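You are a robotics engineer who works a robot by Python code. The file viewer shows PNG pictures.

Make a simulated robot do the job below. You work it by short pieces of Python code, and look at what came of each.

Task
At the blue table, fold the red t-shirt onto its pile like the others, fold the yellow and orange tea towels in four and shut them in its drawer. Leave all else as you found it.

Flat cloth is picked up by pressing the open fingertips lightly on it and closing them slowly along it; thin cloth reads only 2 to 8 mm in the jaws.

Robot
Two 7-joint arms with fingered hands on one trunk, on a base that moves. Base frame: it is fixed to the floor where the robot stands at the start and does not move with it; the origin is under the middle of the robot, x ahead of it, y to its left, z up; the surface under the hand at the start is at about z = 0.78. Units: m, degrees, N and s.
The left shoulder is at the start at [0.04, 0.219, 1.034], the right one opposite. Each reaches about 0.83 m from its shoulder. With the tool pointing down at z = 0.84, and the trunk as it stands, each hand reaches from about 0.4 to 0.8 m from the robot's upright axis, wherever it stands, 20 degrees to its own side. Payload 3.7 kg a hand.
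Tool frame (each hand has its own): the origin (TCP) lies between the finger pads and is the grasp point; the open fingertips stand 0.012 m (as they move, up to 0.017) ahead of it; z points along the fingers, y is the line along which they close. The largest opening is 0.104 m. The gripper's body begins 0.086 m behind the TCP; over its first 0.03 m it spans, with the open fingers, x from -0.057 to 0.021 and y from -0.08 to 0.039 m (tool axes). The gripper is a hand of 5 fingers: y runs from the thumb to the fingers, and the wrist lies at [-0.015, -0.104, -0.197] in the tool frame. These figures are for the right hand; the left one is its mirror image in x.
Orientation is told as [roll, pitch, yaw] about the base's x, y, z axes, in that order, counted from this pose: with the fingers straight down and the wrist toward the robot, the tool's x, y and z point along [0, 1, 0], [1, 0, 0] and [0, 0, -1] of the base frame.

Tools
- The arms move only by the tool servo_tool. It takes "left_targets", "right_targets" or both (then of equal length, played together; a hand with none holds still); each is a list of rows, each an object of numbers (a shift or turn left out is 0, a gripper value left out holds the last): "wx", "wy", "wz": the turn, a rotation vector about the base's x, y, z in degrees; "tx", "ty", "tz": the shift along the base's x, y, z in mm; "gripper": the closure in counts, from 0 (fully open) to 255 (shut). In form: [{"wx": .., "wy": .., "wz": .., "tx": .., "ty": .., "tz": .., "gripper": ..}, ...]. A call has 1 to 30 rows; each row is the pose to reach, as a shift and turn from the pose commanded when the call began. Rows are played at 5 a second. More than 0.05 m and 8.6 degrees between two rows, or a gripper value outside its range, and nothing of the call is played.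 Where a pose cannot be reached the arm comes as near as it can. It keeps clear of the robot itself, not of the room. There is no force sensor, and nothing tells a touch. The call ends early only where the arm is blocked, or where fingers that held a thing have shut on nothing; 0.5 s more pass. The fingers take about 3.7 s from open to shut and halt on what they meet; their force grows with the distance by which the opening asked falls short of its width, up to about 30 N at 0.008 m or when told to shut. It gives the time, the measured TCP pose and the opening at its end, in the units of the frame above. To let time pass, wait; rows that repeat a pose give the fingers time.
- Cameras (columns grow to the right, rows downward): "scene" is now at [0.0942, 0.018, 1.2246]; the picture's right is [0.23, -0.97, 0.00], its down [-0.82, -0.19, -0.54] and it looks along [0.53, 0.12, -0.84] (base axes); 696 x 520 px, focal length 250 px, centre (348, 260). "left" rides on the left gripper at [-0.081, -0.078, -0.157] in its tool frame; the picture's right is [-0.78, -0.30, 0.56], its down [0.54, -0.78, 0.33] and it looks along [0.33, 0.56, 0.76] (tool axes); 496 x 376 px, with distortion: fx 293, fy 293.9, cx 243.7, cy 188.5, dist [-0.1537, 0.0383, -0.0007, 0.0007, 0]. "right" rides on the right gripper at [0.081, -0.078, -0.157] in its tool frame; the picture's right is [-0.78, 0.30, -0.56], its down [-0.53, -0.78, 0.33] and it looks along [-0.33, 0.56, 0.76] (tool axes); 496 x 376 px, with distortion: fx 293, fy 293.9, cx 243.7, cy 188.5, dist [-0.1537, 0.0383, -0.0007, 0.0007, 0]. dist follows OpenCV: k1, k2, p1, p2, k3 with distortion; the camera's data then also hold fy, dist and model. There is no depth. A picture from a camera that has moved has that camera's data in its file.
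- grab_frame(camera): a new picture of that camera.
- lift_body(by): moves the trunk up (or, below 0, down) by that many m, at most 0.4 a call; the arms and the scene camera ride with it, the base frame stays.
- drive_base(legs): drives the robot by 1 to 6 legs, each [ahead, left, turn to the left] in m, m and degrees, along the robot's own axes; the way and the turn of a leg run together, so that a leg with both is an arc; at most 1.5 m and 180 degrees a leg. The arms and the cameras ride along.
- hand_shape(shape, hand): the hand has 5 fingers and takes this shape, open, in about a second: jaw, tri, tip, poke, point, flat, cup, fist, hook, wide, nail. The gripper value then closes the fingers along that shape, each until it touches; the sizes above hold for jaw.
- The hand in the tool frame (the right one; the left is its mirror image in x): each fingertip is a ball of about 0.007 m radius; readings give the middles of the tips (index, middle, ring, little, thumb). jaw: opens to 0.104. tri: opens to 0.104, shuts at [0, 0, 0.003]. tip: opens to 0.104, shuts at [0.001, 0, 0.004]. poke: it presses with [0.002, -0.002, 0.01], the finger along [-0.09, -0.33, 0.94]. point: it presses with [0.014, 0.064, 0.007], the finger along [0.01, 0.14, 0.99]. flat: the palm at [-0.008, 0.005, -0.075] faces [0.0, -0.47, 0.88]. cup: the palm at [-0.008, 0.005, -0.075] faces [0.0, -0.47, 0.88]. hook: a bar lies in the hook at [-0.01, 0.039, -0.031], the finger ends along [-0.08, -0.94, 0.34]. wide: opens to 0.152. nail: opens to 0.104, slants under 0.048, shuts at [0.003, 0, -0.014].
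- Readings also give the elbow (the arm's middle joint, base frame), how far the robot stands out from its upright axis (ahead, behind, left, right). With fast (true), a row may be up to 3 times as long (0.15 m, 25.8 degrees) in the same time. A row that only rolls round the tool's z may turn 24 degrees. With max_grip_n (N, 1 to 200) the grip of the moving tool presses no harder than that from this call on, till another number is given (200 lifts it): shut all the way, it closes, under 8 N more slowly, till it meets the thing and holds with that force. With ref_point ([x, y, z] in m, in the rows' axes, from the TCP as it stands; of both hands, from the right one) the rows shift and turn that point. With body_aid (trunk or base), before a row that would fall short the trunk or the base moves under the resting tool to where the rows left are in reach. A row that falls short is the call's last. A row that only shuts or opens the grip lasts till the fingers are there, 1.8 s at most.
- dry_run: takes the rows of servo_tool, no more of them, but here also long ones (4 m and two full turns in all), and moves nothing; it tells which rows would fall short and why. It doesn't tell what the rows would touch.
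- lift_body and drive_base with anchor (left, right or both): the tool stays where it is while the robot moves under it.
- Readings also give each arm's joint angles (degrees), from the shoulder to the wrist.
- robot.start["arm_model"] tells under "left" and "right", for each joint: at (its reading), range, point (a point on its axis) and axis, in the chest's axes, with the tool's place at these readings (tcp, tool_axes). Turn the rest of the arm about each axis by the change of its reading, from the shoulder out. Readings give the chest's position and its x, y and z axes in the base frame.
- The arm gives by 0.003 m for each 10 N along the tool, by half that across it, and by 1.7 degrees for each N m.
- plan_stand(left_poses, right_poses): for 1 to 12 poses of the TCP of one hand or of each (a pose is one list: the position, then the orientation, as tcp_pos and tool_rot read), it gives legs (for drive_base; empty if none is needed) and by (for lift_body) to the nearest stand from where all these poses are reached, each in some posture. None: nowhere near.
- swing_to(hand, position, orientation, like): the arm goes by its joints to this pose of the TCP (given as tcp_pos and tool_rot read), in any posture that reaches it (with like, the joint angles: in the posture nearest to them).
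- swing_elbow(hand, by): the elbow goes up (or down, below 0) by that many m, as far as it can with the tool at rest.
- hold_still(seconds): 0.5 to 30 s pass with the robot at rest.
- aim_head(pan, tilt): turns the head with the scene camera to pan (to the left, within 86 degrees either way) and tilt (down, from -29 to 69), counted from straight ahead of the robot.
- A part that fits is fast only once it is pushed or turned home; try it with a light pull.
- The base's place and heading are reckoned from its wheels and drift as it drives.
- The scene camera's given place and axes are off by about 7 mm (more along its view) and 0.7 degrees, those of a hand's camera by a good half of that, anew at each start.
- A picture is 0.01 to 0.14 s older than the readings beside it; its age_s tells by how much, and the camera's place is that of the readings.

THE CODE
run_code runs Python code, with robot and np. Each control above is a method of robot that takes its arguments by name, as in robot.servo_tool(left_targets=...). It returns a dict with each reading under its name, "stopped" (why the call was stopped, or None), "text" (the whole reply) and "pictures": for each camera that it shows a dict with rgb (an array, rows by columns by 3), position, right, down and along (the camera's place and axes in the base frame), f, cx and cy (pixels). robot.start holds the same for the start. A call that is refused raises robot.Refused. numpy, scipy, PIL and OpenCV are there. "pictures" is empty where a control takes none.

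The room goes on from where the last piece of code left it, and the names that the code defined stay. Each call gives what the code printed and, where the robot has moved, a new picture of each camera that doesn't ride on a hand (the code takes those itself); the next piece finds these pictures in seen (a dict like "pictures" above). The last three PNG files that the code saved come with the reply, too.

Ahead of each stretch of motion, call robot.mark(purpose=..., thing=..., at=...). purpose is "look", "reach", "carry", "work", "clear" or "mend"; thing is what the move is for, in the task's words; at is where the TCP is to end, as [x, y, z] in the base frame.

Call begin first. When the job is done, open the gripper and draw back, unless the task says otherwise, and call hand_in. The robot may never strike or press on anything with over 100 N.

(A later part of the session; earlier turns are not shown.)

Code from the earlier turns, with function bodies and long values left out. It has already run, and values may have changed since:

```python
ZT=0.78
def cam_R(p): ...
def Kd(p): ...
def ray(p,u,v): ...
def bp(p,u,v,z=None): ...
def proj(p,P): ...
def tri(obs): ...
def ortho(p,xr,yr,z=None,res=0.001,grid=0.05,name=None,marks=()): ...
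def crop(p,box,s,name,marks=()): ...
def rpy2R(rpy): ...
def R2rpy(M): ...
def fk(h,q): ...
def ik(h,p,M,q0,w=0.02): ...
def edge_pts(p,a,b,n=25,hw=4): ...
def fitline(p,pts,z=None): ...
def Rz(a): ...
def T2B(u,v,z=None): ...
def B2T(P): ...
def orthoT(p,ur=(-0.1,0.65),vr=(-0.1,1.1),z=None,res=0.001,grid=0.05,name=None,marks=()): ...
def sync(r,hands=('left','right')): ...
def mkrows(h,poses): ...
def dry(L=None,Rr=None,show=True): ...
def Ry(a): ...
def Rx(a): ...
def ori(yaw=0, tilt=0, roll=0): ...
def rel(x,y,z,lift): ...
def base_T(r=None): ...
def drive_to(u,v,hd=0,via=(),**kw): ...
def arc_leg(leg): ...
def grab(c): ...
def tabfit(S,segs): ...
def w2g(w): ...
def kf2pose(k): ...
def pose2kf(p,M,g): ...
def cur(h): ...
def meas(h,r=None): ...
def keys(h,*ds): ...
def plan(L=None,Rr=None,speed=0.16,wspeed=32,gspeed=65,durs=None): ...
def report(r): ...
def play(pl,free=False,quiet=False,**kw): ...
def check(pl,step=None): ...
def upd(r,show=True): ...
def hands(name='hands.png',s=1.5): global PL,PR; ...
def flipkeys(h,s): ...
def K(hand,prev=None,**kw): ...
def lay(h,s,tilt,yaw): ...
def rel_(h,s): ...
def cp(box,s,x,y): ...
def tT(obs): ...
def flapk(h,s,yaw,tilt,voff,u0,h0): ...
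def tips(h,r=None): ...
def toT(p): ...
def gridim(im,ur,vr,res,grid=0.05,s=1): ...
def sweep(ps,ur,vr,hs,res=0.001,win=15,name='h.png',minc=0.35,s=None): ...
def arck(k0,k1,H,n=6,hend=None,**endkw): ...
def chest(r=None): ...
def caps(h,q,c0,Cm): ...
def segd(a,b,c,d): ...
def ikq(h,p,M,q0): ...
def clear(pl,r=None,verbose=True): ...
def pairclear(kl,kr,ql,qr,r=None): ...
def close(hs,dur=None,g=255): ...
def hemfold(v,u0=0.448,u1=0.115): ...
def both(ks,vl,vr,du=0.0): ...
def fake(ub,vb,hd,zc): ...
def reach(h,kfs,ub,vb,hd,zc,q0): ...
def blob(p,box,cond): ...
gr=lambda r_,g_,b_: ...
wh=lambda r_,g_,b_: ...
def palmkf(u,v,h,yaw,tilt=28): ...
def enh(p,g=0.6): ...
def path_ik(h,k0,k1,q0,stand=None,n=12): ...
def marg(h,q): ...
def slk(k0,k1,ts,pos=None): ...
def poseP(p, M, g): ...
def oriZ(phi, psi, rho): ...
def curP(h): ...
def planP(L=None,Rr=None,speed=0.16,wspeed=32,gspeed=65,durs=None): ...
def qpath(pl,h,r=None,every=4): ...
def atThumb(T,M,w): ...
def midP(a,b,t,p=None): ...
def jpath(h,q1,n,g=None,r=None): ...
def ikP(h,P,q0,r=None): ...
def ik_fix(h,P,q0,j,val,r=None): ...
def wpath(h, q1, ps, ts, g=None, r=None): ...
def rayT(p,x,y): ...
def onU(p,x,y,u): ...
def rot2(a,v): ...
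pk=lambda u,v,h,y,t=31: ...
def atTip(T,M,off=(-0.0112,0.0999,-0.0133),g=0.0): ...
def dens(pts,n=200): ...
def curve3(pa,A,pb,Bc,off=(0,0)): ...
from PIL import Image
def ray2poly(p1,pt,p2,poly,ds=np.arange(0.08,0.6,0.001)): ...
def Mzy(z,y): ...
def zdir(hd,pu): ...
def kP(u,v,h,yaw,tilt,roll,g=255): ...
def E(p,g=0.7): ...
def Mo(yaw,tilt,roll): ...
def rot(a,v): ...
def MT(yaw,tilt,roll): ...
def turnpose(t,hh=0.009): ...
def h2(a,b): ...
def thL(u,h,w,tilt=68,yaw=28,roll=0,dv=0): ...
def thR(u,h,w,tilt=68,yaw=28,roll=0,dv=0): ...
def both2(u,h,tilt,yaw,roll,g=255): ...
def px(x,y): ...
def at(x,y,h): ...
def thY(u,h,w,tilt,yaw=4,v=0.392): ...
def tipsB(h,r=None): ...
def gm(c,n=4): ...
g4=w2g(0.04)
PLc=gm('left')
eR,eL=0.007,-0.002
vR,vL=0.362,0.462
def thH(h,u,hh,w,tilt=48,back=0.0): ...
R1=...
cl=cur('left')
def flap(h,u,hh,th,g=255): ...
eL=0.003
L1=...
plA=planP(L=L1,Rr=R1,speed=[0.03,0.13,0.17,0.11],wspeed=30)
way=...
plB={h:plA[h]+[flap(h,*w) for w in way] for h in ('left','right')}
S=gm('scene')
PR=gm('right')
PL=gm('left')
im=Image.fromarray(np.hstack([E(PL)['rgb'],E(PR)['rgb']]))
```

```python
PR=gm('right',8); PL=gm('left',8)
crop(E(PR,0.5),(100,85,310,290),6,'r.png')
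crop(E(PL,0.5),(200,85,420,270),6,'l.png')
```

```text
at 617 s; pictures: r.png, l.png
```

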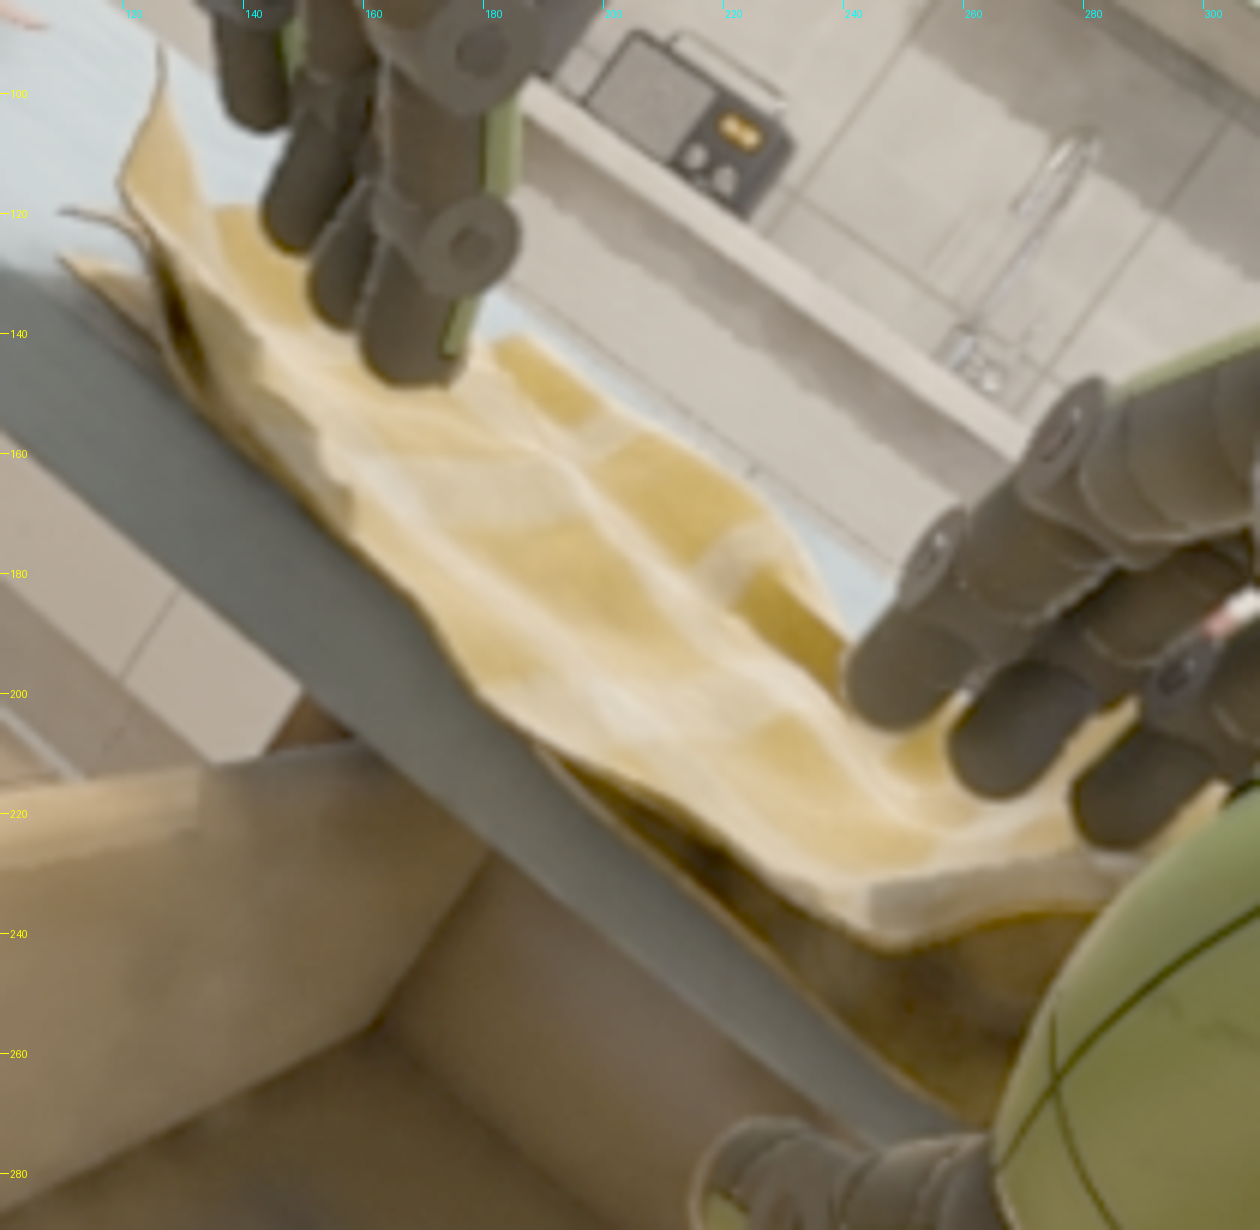

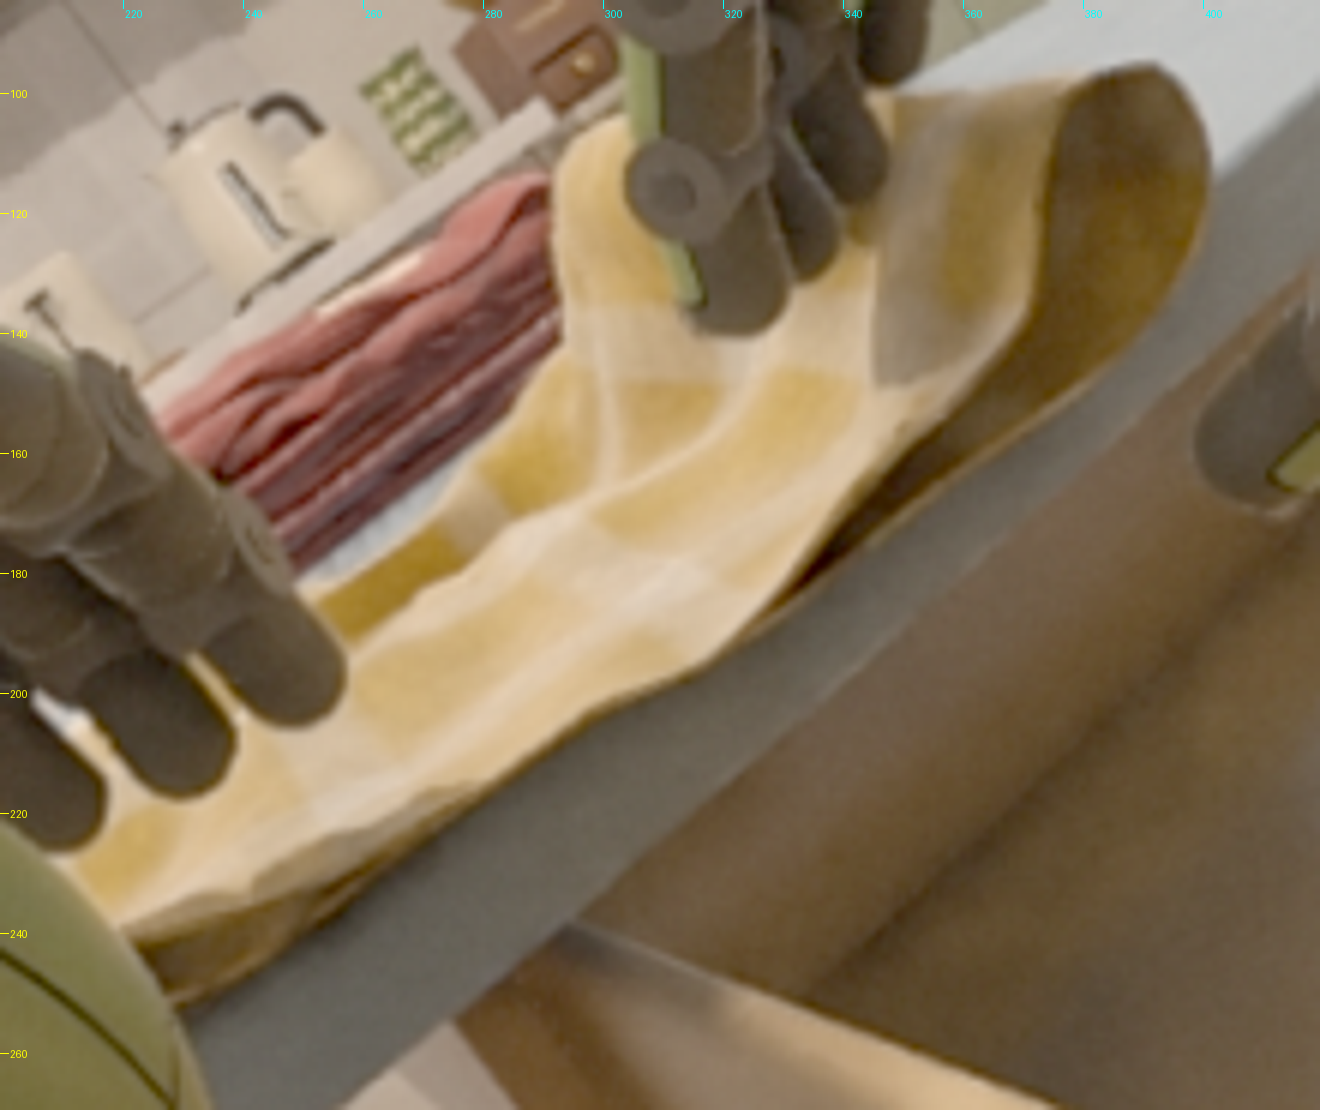

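```python
def match(pa,polya,pb,polyb):
    pb_=np.array(polyb,float); t=np.linspace(0,len(pb_)-1,200); B=np.c_[np.interp(t,range(len(pb_)),pb_[:,0]),np.interp(t,range(len(pb_)),pb_[:,1])]
    for a in polya:
        best=min(((tT([(pa,*a),(pb,*b)]),b) for b in B),key=lambda x:x[0][1][0])
        print(a,best[0][0],best[0][1][0],best[1].round(0))
print('stripe pts')
print(tT([(PL,345,149),(PR,244,241)]), tT([(PL,315,195),(PR,181,201)]))
print('table top edge L',[B2T(bp(PL,x,y)).round(4) for x,y in [(403,117),(418,101)]],' R',[B2T(bp(PR,x,y)).round(4) for x,y in [(101,130)]])
# slab lower edge at h=-0.026
print('slab low edge L',[B2T(bp(PL,x,y,ZT-0.026)).round(4) for x,y in [(260,268),(294,238),(345,192),(400,142)]])
print('slab low edge R',[B2T(bp(PR,x,y,ZT-0.026)).round(4) for x,y in [(100,157),(150,199),(181,225),(235,268)]])
S=gm('scene',6)
polyS=[(338,266),(345,266.5),(355,266.5),(365,265),(375,262.5),(381,261)]
match(PL,[(280,216),(300,203),(318,195),(345,174),(370,158)],S,polyS)
match(PR,[(158,176),(170,187),(180,201),(195,215),(215,232),(235,252),(250,265)],S,polyS)
for hh in (0.0,0.004): print(hh,[B2T(bp(PL,x,y,ZT+hh)).round(3)[:2].tolist() for x,y in [(226,252),(245,242),(262,230),(280,216),(300,203)]],[B2T(bp(PR,x,y,ZT+hh)).round(3)[:2].tolist() for x,y in [(110,128),(126,143),(133,153),(145,164),(158,176),(170,187)]])
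```

```text
stripe pts
(array([0.0097, 0.3563, 0.0055]), array([0.0052, 0.0052])) (array([-0.0102,  0.4097,  0.0006]), array([0.0015, 0.0015]))
table top edge L [array([0.0072, 0.291 , 0.78  ]), array([0.016, 0.258, 0.78 ])]  R [array([-0.0027,  0.5061,  0.78  ])]
slab low edge L [array([0.0221, 0.4753, 0.754 ]), array([0.0262, 0.4358, 0.754 ]), array([0.0323, 0.3696, 0.754 ]), array([0.037 , 0.2857, 0.754 ])]
slab low edge R [array([0.0193, 0.5078, 0.754 ]), array([0.0215, 0.444 , 0.754 ]), array([0.0215, 0.4074, 0.754 ]), array([0.0234, 0.3491, 0.754 ])]
(280, 216) [-0.0287  0.4445  0.0115] 0.0 [343. 266.]
(300, 203) [-0.032   0.4289  0.0107] 0.0001 [348. 266.]
(318, 195) [-0.0322  0.4156  0.0071] 0.0 [353. 266.]
(345, 174) [-0.0336  0.3912  0.0066] 0.0001 [361. 266.]
(370, 158) [-0.03    0.3661  0.0026] 0.0001 [369. 264.]
(158, 176) [-0.03    0.4275  0.0077] 0.0001 [349. 266.]
(170, 187) [-0.0332  0.4145  0.008 ] 0.0001 [353. 266.]
(180, 201) [-0.0318  0.4038  0.0045] 0.0 [357. 266.]
(195, 215) [-0.0312  0.3902  0.0034] 0.0001 [361. 266.]
(215, 232) [-0.0306  0.373   0.0028] 0.0001 [367. 264.]
(235, 252) [-0.0268  0.3552 -0.0005] 0.0001 [373. 263.]
(250, 265) [-0.0249  0.3422 -0.0016] 0.0001 [377. 262.]
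0.0 [[0.036, 0.49], [0.021, 0.472], [0.017, 0.455], [0.016, 0.436], [0.008, 0.418]] [[0.025, 0.519], [0.019, 0.492], [0.007, 0.474], [0.004, 0.458], [0.001, 0.441], [-0.002, 0.426]]
0.004 [[0.019, 0.489], [0.006, 0.472], [0.002, 0.457], [0.0, 0.439], [-0.007, 0.422]] [[0.007, 0.507], [0.002, 0.482], [-0.009, 0.465], [-0.012, 0.45], [-0.015, 0.434], [-0.018, 0.42]]
at 617 s; pictures: none, as the robot has not moved
```

```python
eR,eL=0.009,0.004; vR,vL=0.358,0.456
seq=[(-0.014,-0.012,0.048,0.002),(-0.0095,0.001,0.042,0),(-0.004,0.0125,0.032,0)]
pl=planP(L=[thH('left',u,hh,w,48,b) for u,hh,w,b in seq],Rr=[thH('right',u,hh,w,48,b) for u,hh,w,b in seq],speed=[0.07,0.035,0.035])
if check(pl):
    clear(pl); r=play(pl)
print(tips('left').round(3),tips('right').round(3))
PR=gm('right',6); PL=gm('left',6)
crop(E(PR,0.5),(70,70,310,300),5,'r.png')
crop(E(PL,0.5),(190,60,440,300),5,'l.png')
```

```text
7 rows (step 1 ): ['every row is in reach']
arm-arm (np.float64(0.037), (4, 'Lcam', 'Rcam')) table (np.float64(0.032), (2, 'Rpalm')) ikerr 0.0003
["left joints allow a turn about the tool's z of: [310.0, -80.0]", "right joints allow a turn about the tool's z of: [40.0, -270.0]", 'stopped in row 7 (right hand): the held thing left the tool; the commanded pose is now the measured one']
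t=619.1 stopped=stopped in row 7 (right hand): the held thing left the tool; the commanded pose is now the measured one
 left: uvh=[0.0122 0.4503 0.0305] ytr=[-27.8  47.7   0.2] w=0.0322 err_mm=[-0.1  0.8 -0.4] elbow=[-0.28  0.83  0.94] q=[ 45  17 -85  85 -48 -43 102]
 right: uvh=[0.019  0.3631 0.0304] ytr=[27.9 48.   0.3] w=0.0293 err_mm=[ 1.7 -1.4 -0.5] elbow=[-0.43  0.12  0.92] q=[ 13  39 -34  93  35   2   5]
[[0.023 0.438 0.043]
 [0.033 0.452 0.046]
 [0.036 0.469 0.044]
 [0.037 0.485 0.054]
 [0.002 0.454 0.016]] [[0.032 0.376 0.044]
 [0.041 0.362 0.045]
 [0.046 0.345 0.048]
 [0.048 0.329 0.057]
 [0.006 0.357 0.01 ]]
at 619 s; pictures: scene, r.png, l.png
```

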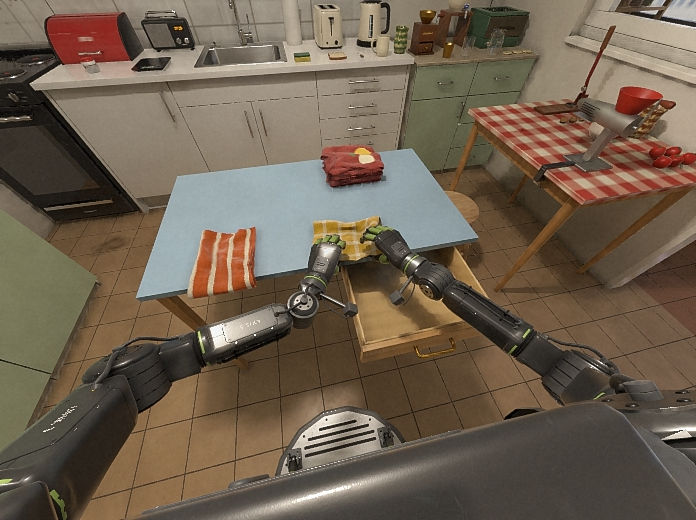

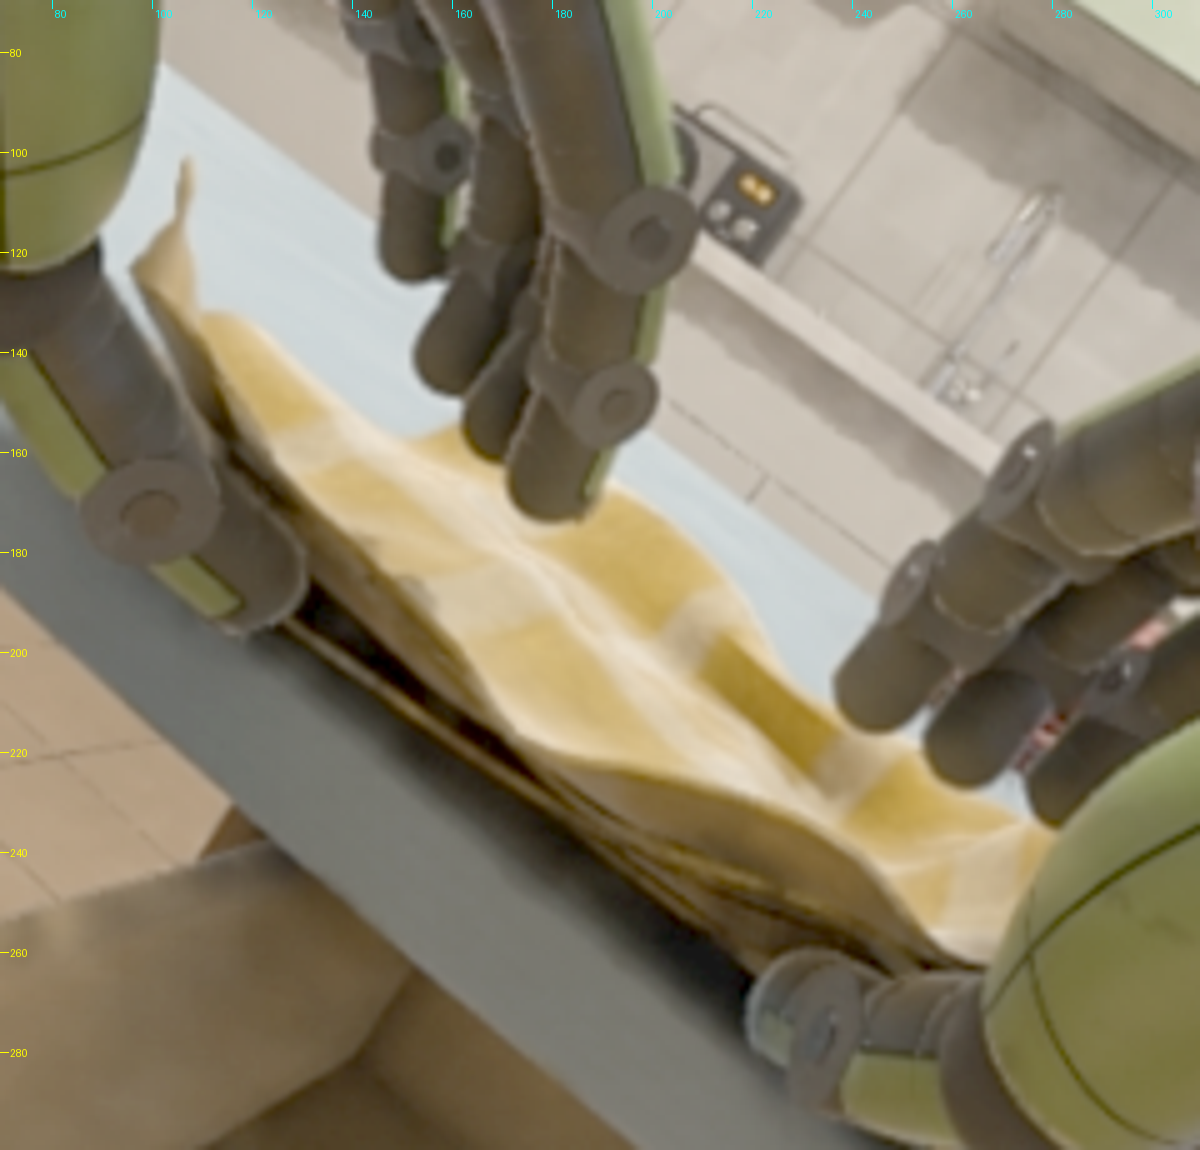

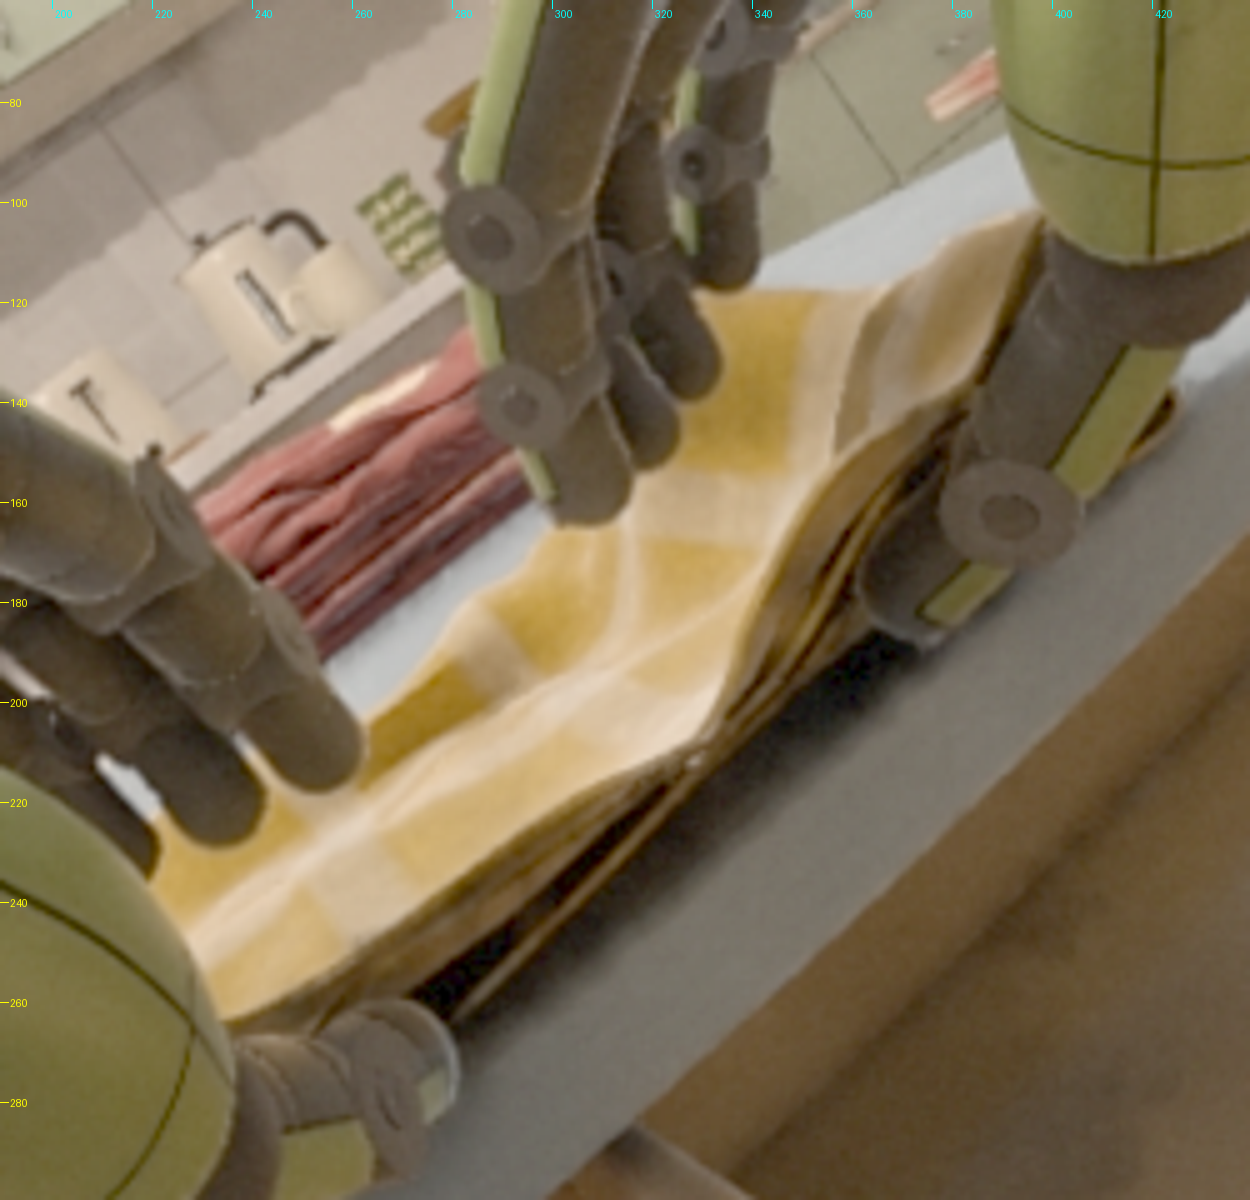

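```python
pl=planP(L=[thH('left',-0.001,0.017,0.016),thH('left',0.0,0.019,0.0)],Rr=[thH('right',-0.007,0.018,0.032),thH('right',-0.008,0.023,0.032)],durs=[0.7,0.7])
r=play(pl)
print(tips('left').round(3),tips('right').round(3))
PR=gm('right',6); PL=gm('left',6)
crop(E(PR,0.5),(70,70,310,320),5,'r.png')
crop(E(PL,0.5),(190,60,440,300),5,'l.png')
```

```text
["left joints allow a turn about the tool's z of: [310.0, -80.0]", "right joints allow a turn about the tool's z of: [40.0, -270.0]"]
t=622.1 stopped=None
 left: uvh=[0.0072 0.4547 0.0256] ytr=[-27.8  47.7   0.2] w=0.0000 err_mm=[0.4 0.2 0.1] elbow=[-0.29  0.83  0.94] q=[ 44  18 -85  86 -49 -43 102]
 right: uvh=[0.0123 0.3653 0.0408] ytr=[27.9 48.   0.3] w=0.0307 err_mm=[-1.   0.7 -0.6] elbow=[-0.43  0.12  0.91] q=[ 11  39 -31  96  35  -1   4]
[[0.01  0.447 0.026]
 [0.016 0.46  0.024]
 [0.02  0.48  0.025]
 [0.02  0.496 0.036]
 [0.005 0.457 0.017]] [[0.026 0.379 0.055]
 [0.034 0.364 0.055]
 [0.039 0.347 0.058]
 [0.041 0.331 0.068]
 [0.    0.358 0.021]]
at 622 s; pictures: scene, r.png, l.png
```

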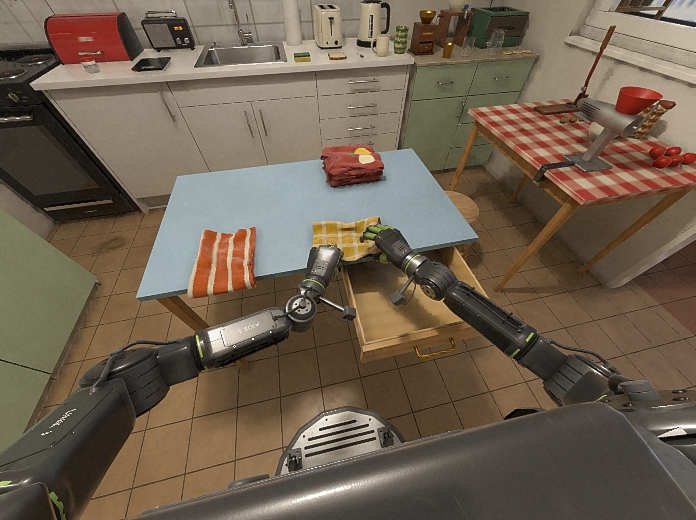

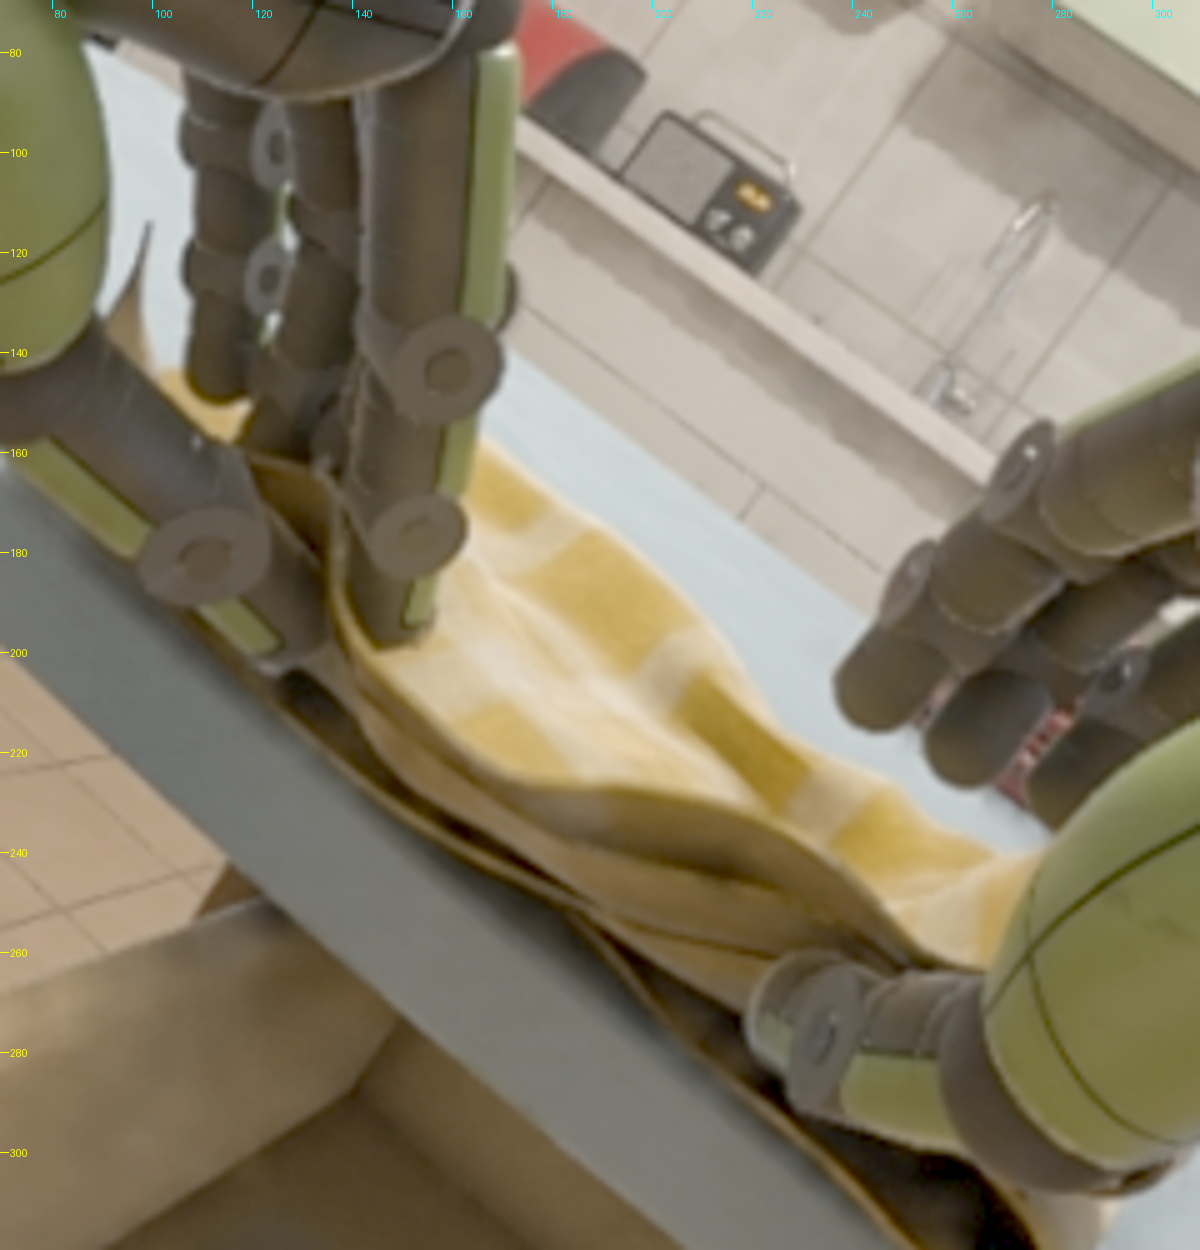

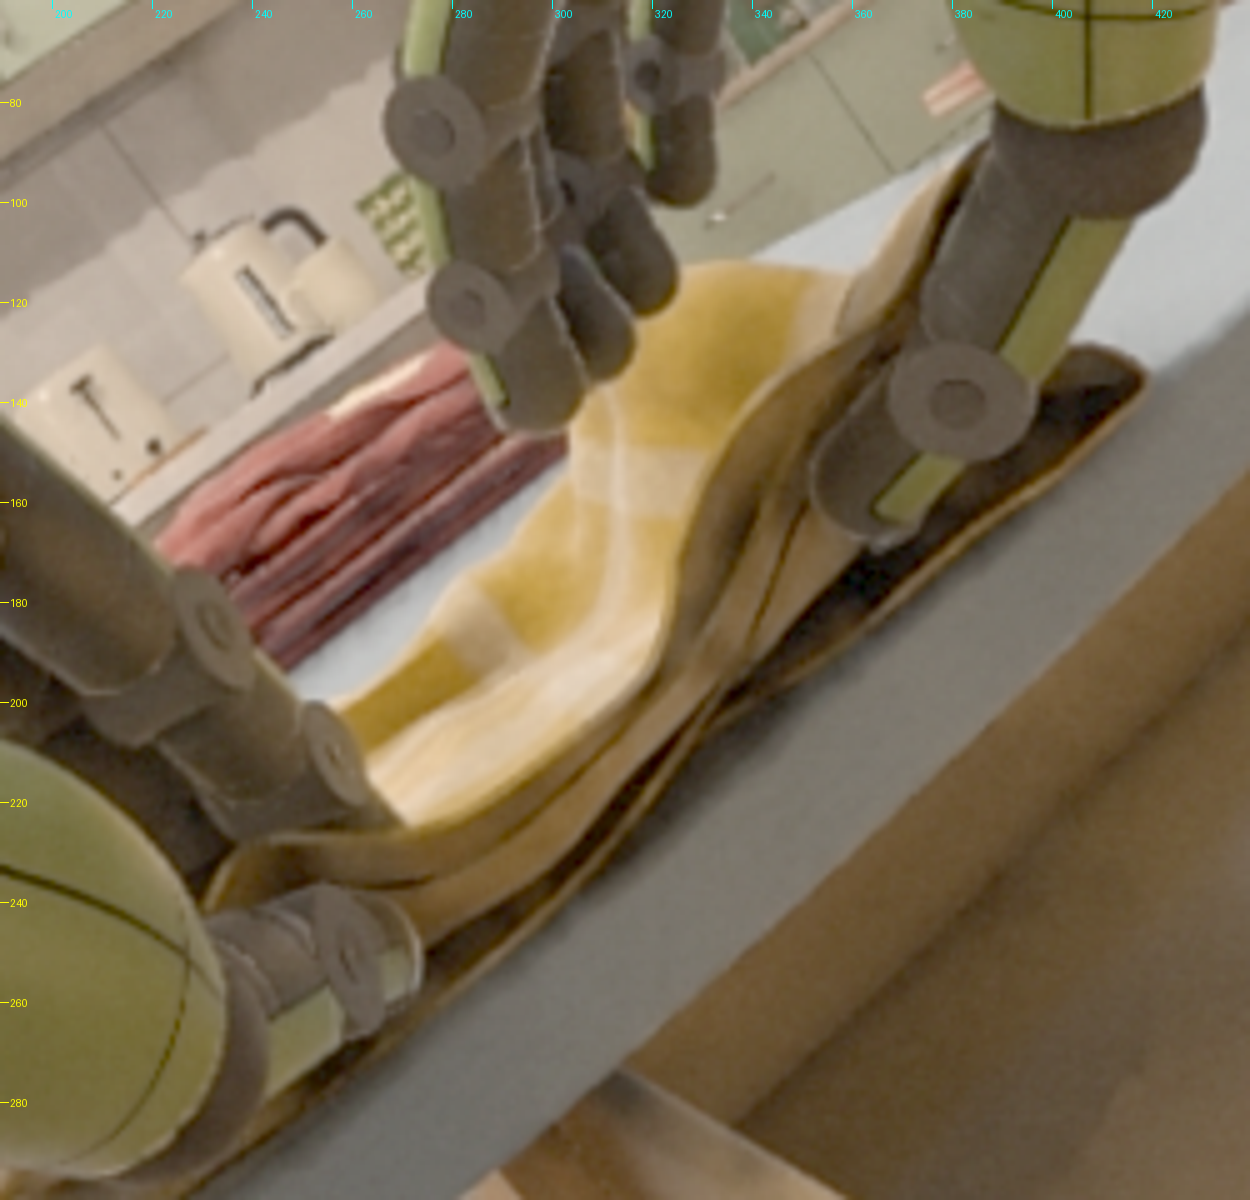

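```python
pl=planP(L=[thH('left',0.0,0.025,0.0)],Rr=[thH('right',-0.011,0.028,0.031)],durs=[0.6])
r=play(pl)
print(tips('left').round(3),tips('right').round(3))
PR=gm('right',6); PL=gm('left',6)
crop(E(PR,0.5),(70,90,310,330),5,'r.png')
crop(E(PL,0.5),(190,60,440,300),5,'l.png')
```

```text
["left joints allow a turn about the tool's z of: [310.0, -80.0]", "right joints allow a turn about the tool's z of: [40.0, -270.0]"]
t=623.6 stopped=None
 left: uvh=[0.0073 0.4549 0.0313] ytr=[-27.8  47.7   0.2] w=0.0000 err_mm=[ 0.5  0.4 -0.2] elbow=[-0.28  0.83  0.94] q=[ 44  18 -85  87 -48 -43 101]
 right: uvh=[0.0096 0.3654 0.045 ] ytr=[27.9 48.   0.3] w=0.0302 err_mm=[-0.4  1.  -1.1] elbow=[-0.44  0.12  0.91] q=[ 10  39 -30  98  35  -2   4]
[[0.011 0.445 0.032]
 [0.015 0.464 0.028]
 [0.02  0.48  0.031]
 [0.021 0.497 0.041]
 [0.004 0.455 0.025]] [[ 0.023  0.379  0.06 ]
 [ 0.03   0.365  0.059]
 [ 0.036  0.347  0.062]
 [ 0.038  0.331  0.072]
 [-0.003  0.358  0.025]]
at 624 s; pictures: scene, r.png, l.png
```

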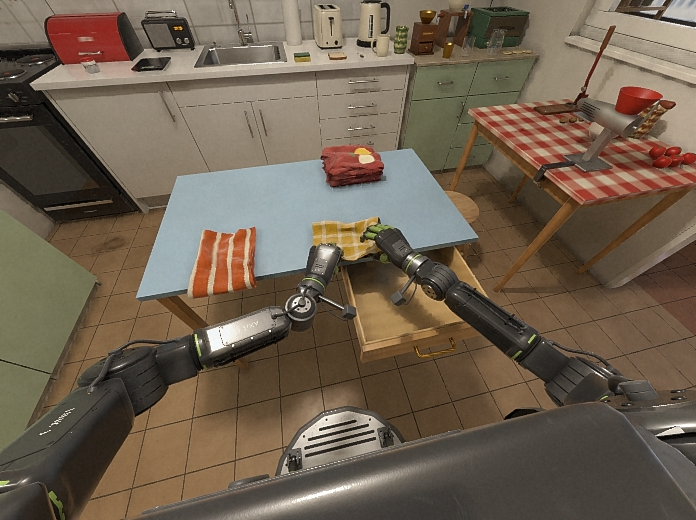

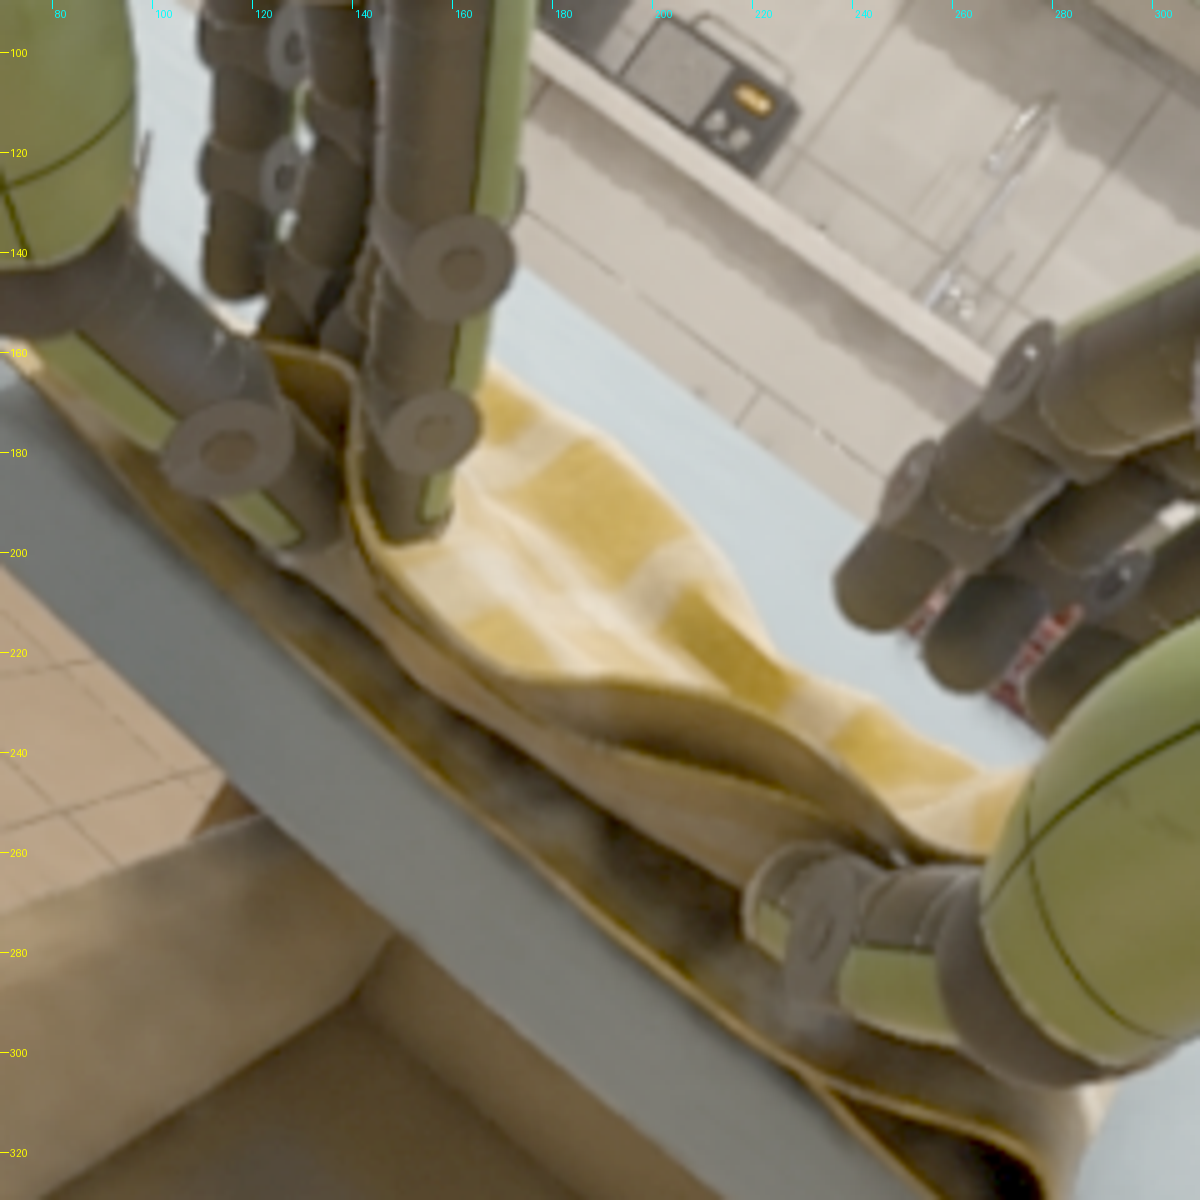

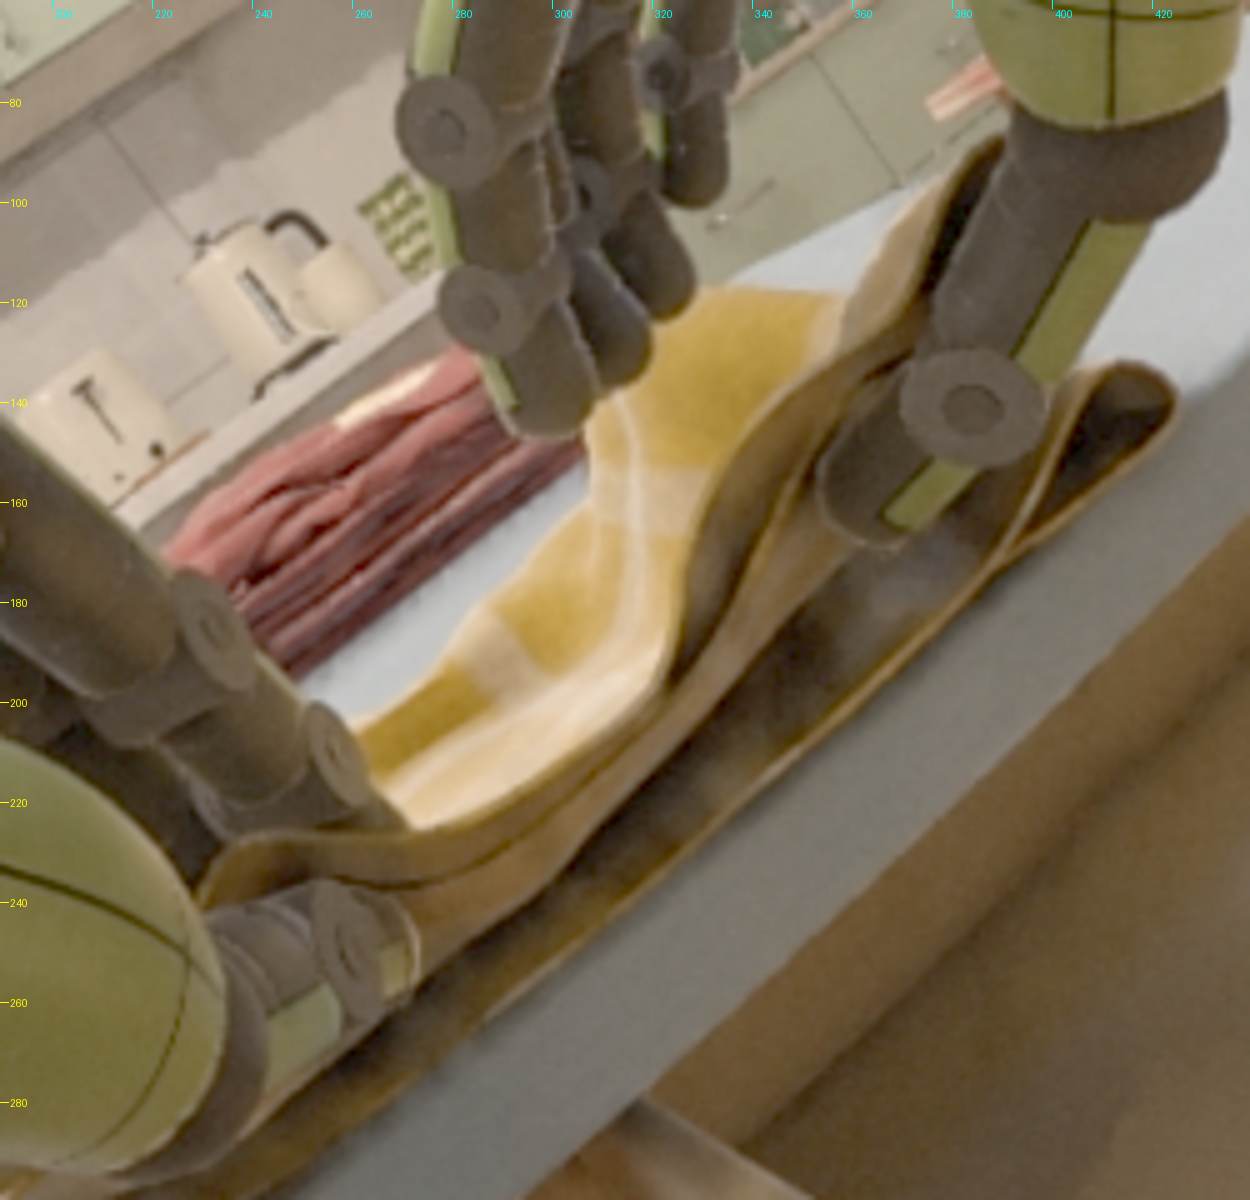

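```python
pl=planP(Rr=[thH('right',-0.002,0.021,0.024),thH('right',0.0,0.023,0.0),thH('right',0.0,0.023,0.0)],durs=[0.6,0.9,0.2])
r=play(pl)
print(tips('left').round(3),tips('right').round(3))
PR=gm('right',6); PL=gm('left',6)
crop(E(PR,0.5),(70,90,310,330),4,'r.png')
crop(E(PL,0.5),(190,60,440,300),4,'l.png')
```

```text
["right joints allow a turn about the tool's z of: [40.0, -270.0]"]
t=626.4 stopped=None
 left: uvh=[0.0072 0.4548 0.0314] ytr=[-27.8  47.7   0.2] w=0.0000 err_mm=[ 0.4  0.3 -0.1] elbow=[-0.28  0.83  0.94] q=[ 44  18 -85  87 -48 -43 101]
 right: uvh=[0.0109 0.3603 0.0293] ytr=[27.9 48.   0.3] w=0.0000 err_mm=[-0.9  0.8 -0.2] elbow=[-0.44  0.12  0.92] q=[ 11  40 -33  94  35   2   5]
[[0.011 0.445 0.032]
 [0.015 0.464 0.028]
 [0.02  0.48  0.031]
 [0.02  0.497 0.041]
 [0.004 0.455 0.025]] [[0.013 0.369 0.029]
 [0.02  0.355 0.028]
 [0.025 0.336 0.028]
 [0.024 0.319 0.039]
 [0.008 0.359 0.02 ]]
at 626 s; pictures: scene, r.png, l.png
```

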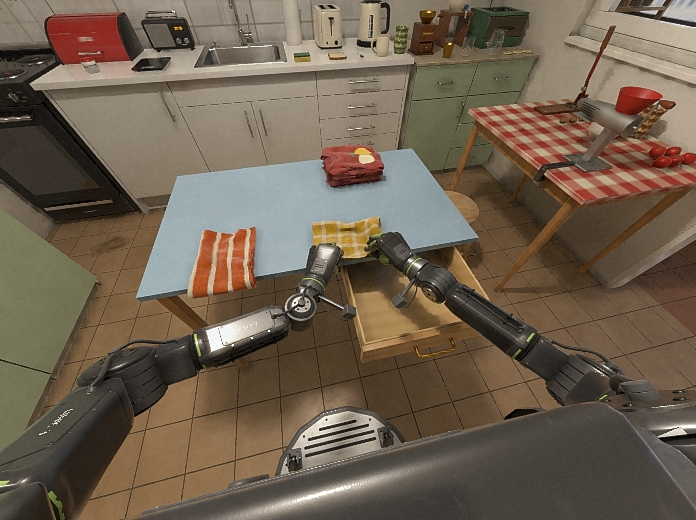

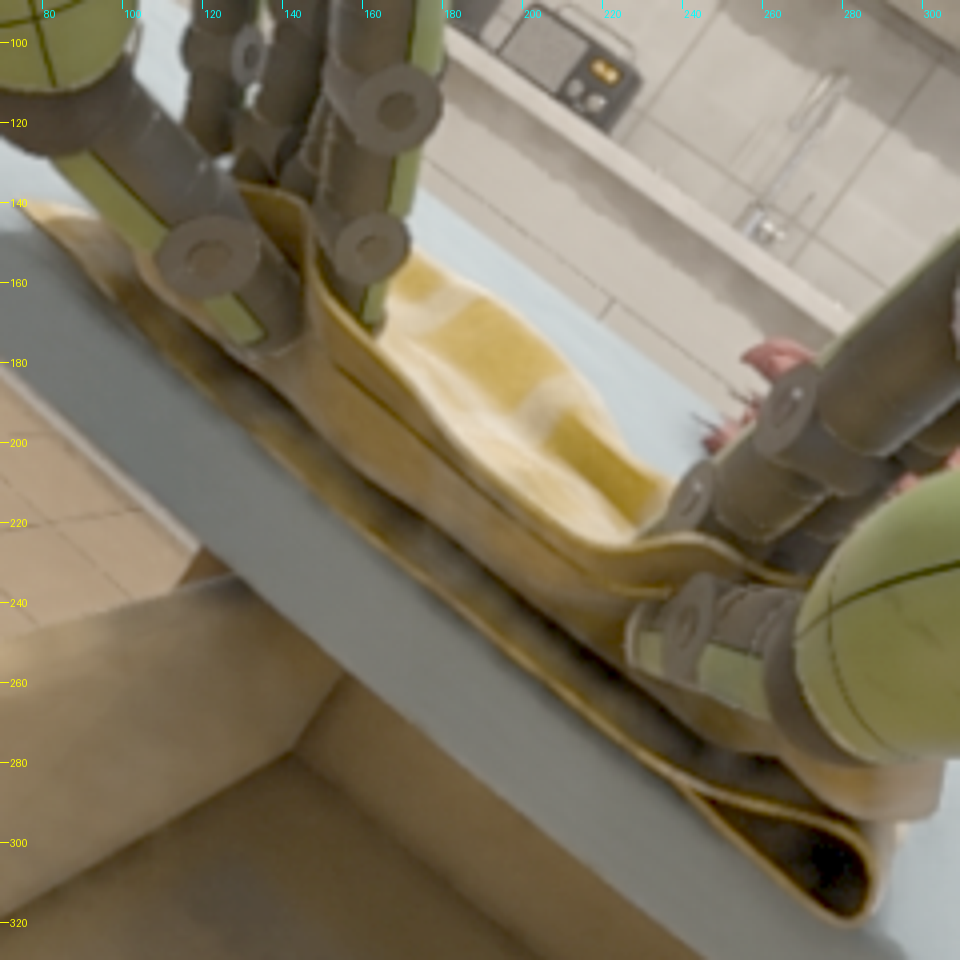

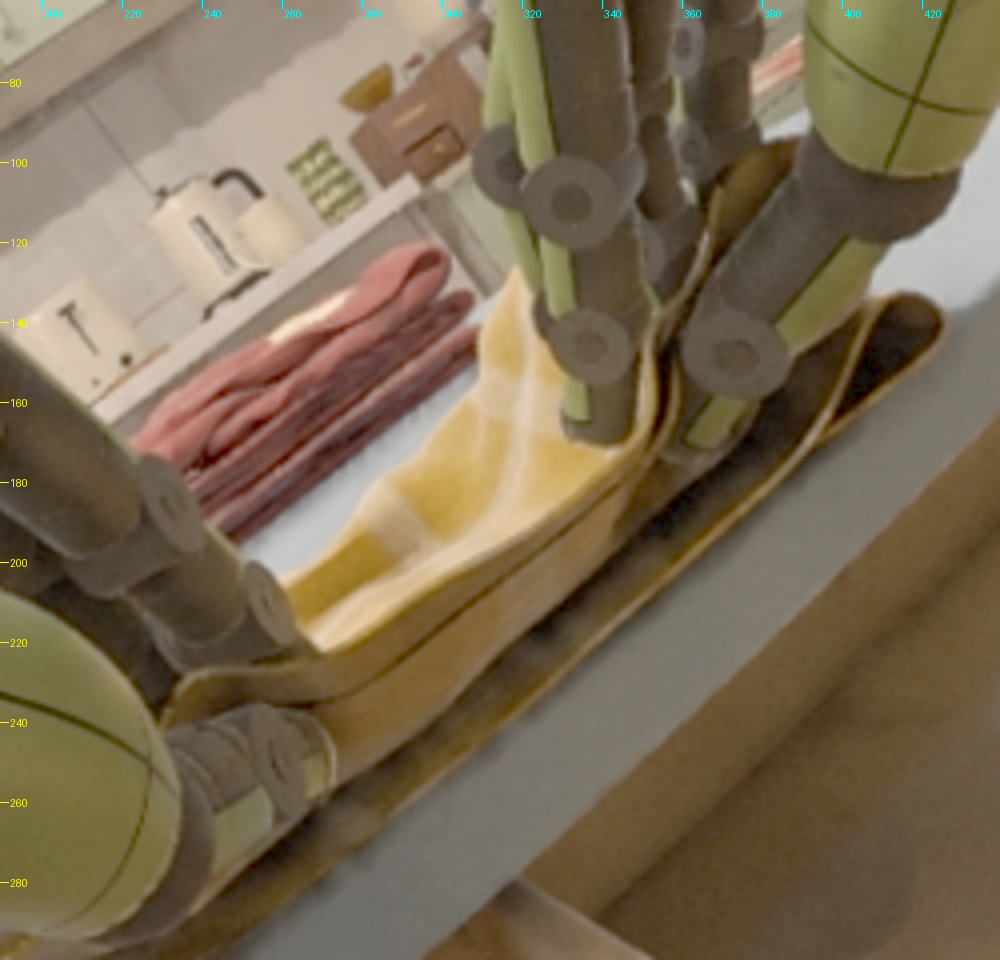

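```python
vR,vL=0.3595,0.4545
way=[(0.028,0.075,7),(0.09,0.12,15),(0.172,0.128,21)]
pl=planP(L=[flap('left',*w) for w in way],Rr=[flap('right',*w) for w in way],speed=0.1)
if check(pl):
    clear(pl); robot.mark(purpose='mend',thing='yellow tea towel',at=list(pl['right'][-1][0])); r=play(pl)
S=gm('scene'); PR=gm('right'); PL=gm('left')
im=Image.fromarray(np.hstack([E(PL)['rgb'],E(PR)['rgb']])); im.resize((int(im.width*1.6),int(im.height*1.6)),Image.LANCZOS).save('hands.png')
crop(E(S,0.6),(280,160,420,290),7,'s.png')
```

```text
11 rows (step 1 ): ['every row is in reach']
arm-arm (np.float64(0.05), (0, 'Lcam', 'Rcam')) table (np.float64(0.058), (0, 'Rpalm')) ikerr 0.0002
["left joints allow a turn about the tool's z of: [40.0, -70.0]", "right joints allow a turn about the tool's z of: [0.0, 0.0]"]
t=630.0 stopped=None
 left: uvh=[0.1758 0.455  0.1273] ytr=[-20.8  28.8 -11.1] w=0.0000 err_mm=[-0.2  0.5 -0.7] elbow=[-0.19  0.76  1.1 ] q=[ 80   5 -99  51  30 -18  73]
 right: uvh=[0.1807 0.3606 0.1278] ytr=[21.  28.7 11.1] w=0.0000 err_mm=[-0.3  1.1 -0.2] elbow=[-0.26  0.17  1.01] q=[ 57  30 -48  61  76 -30 -14]
at 630 s; pictures: scene, hands.png, s.png
```

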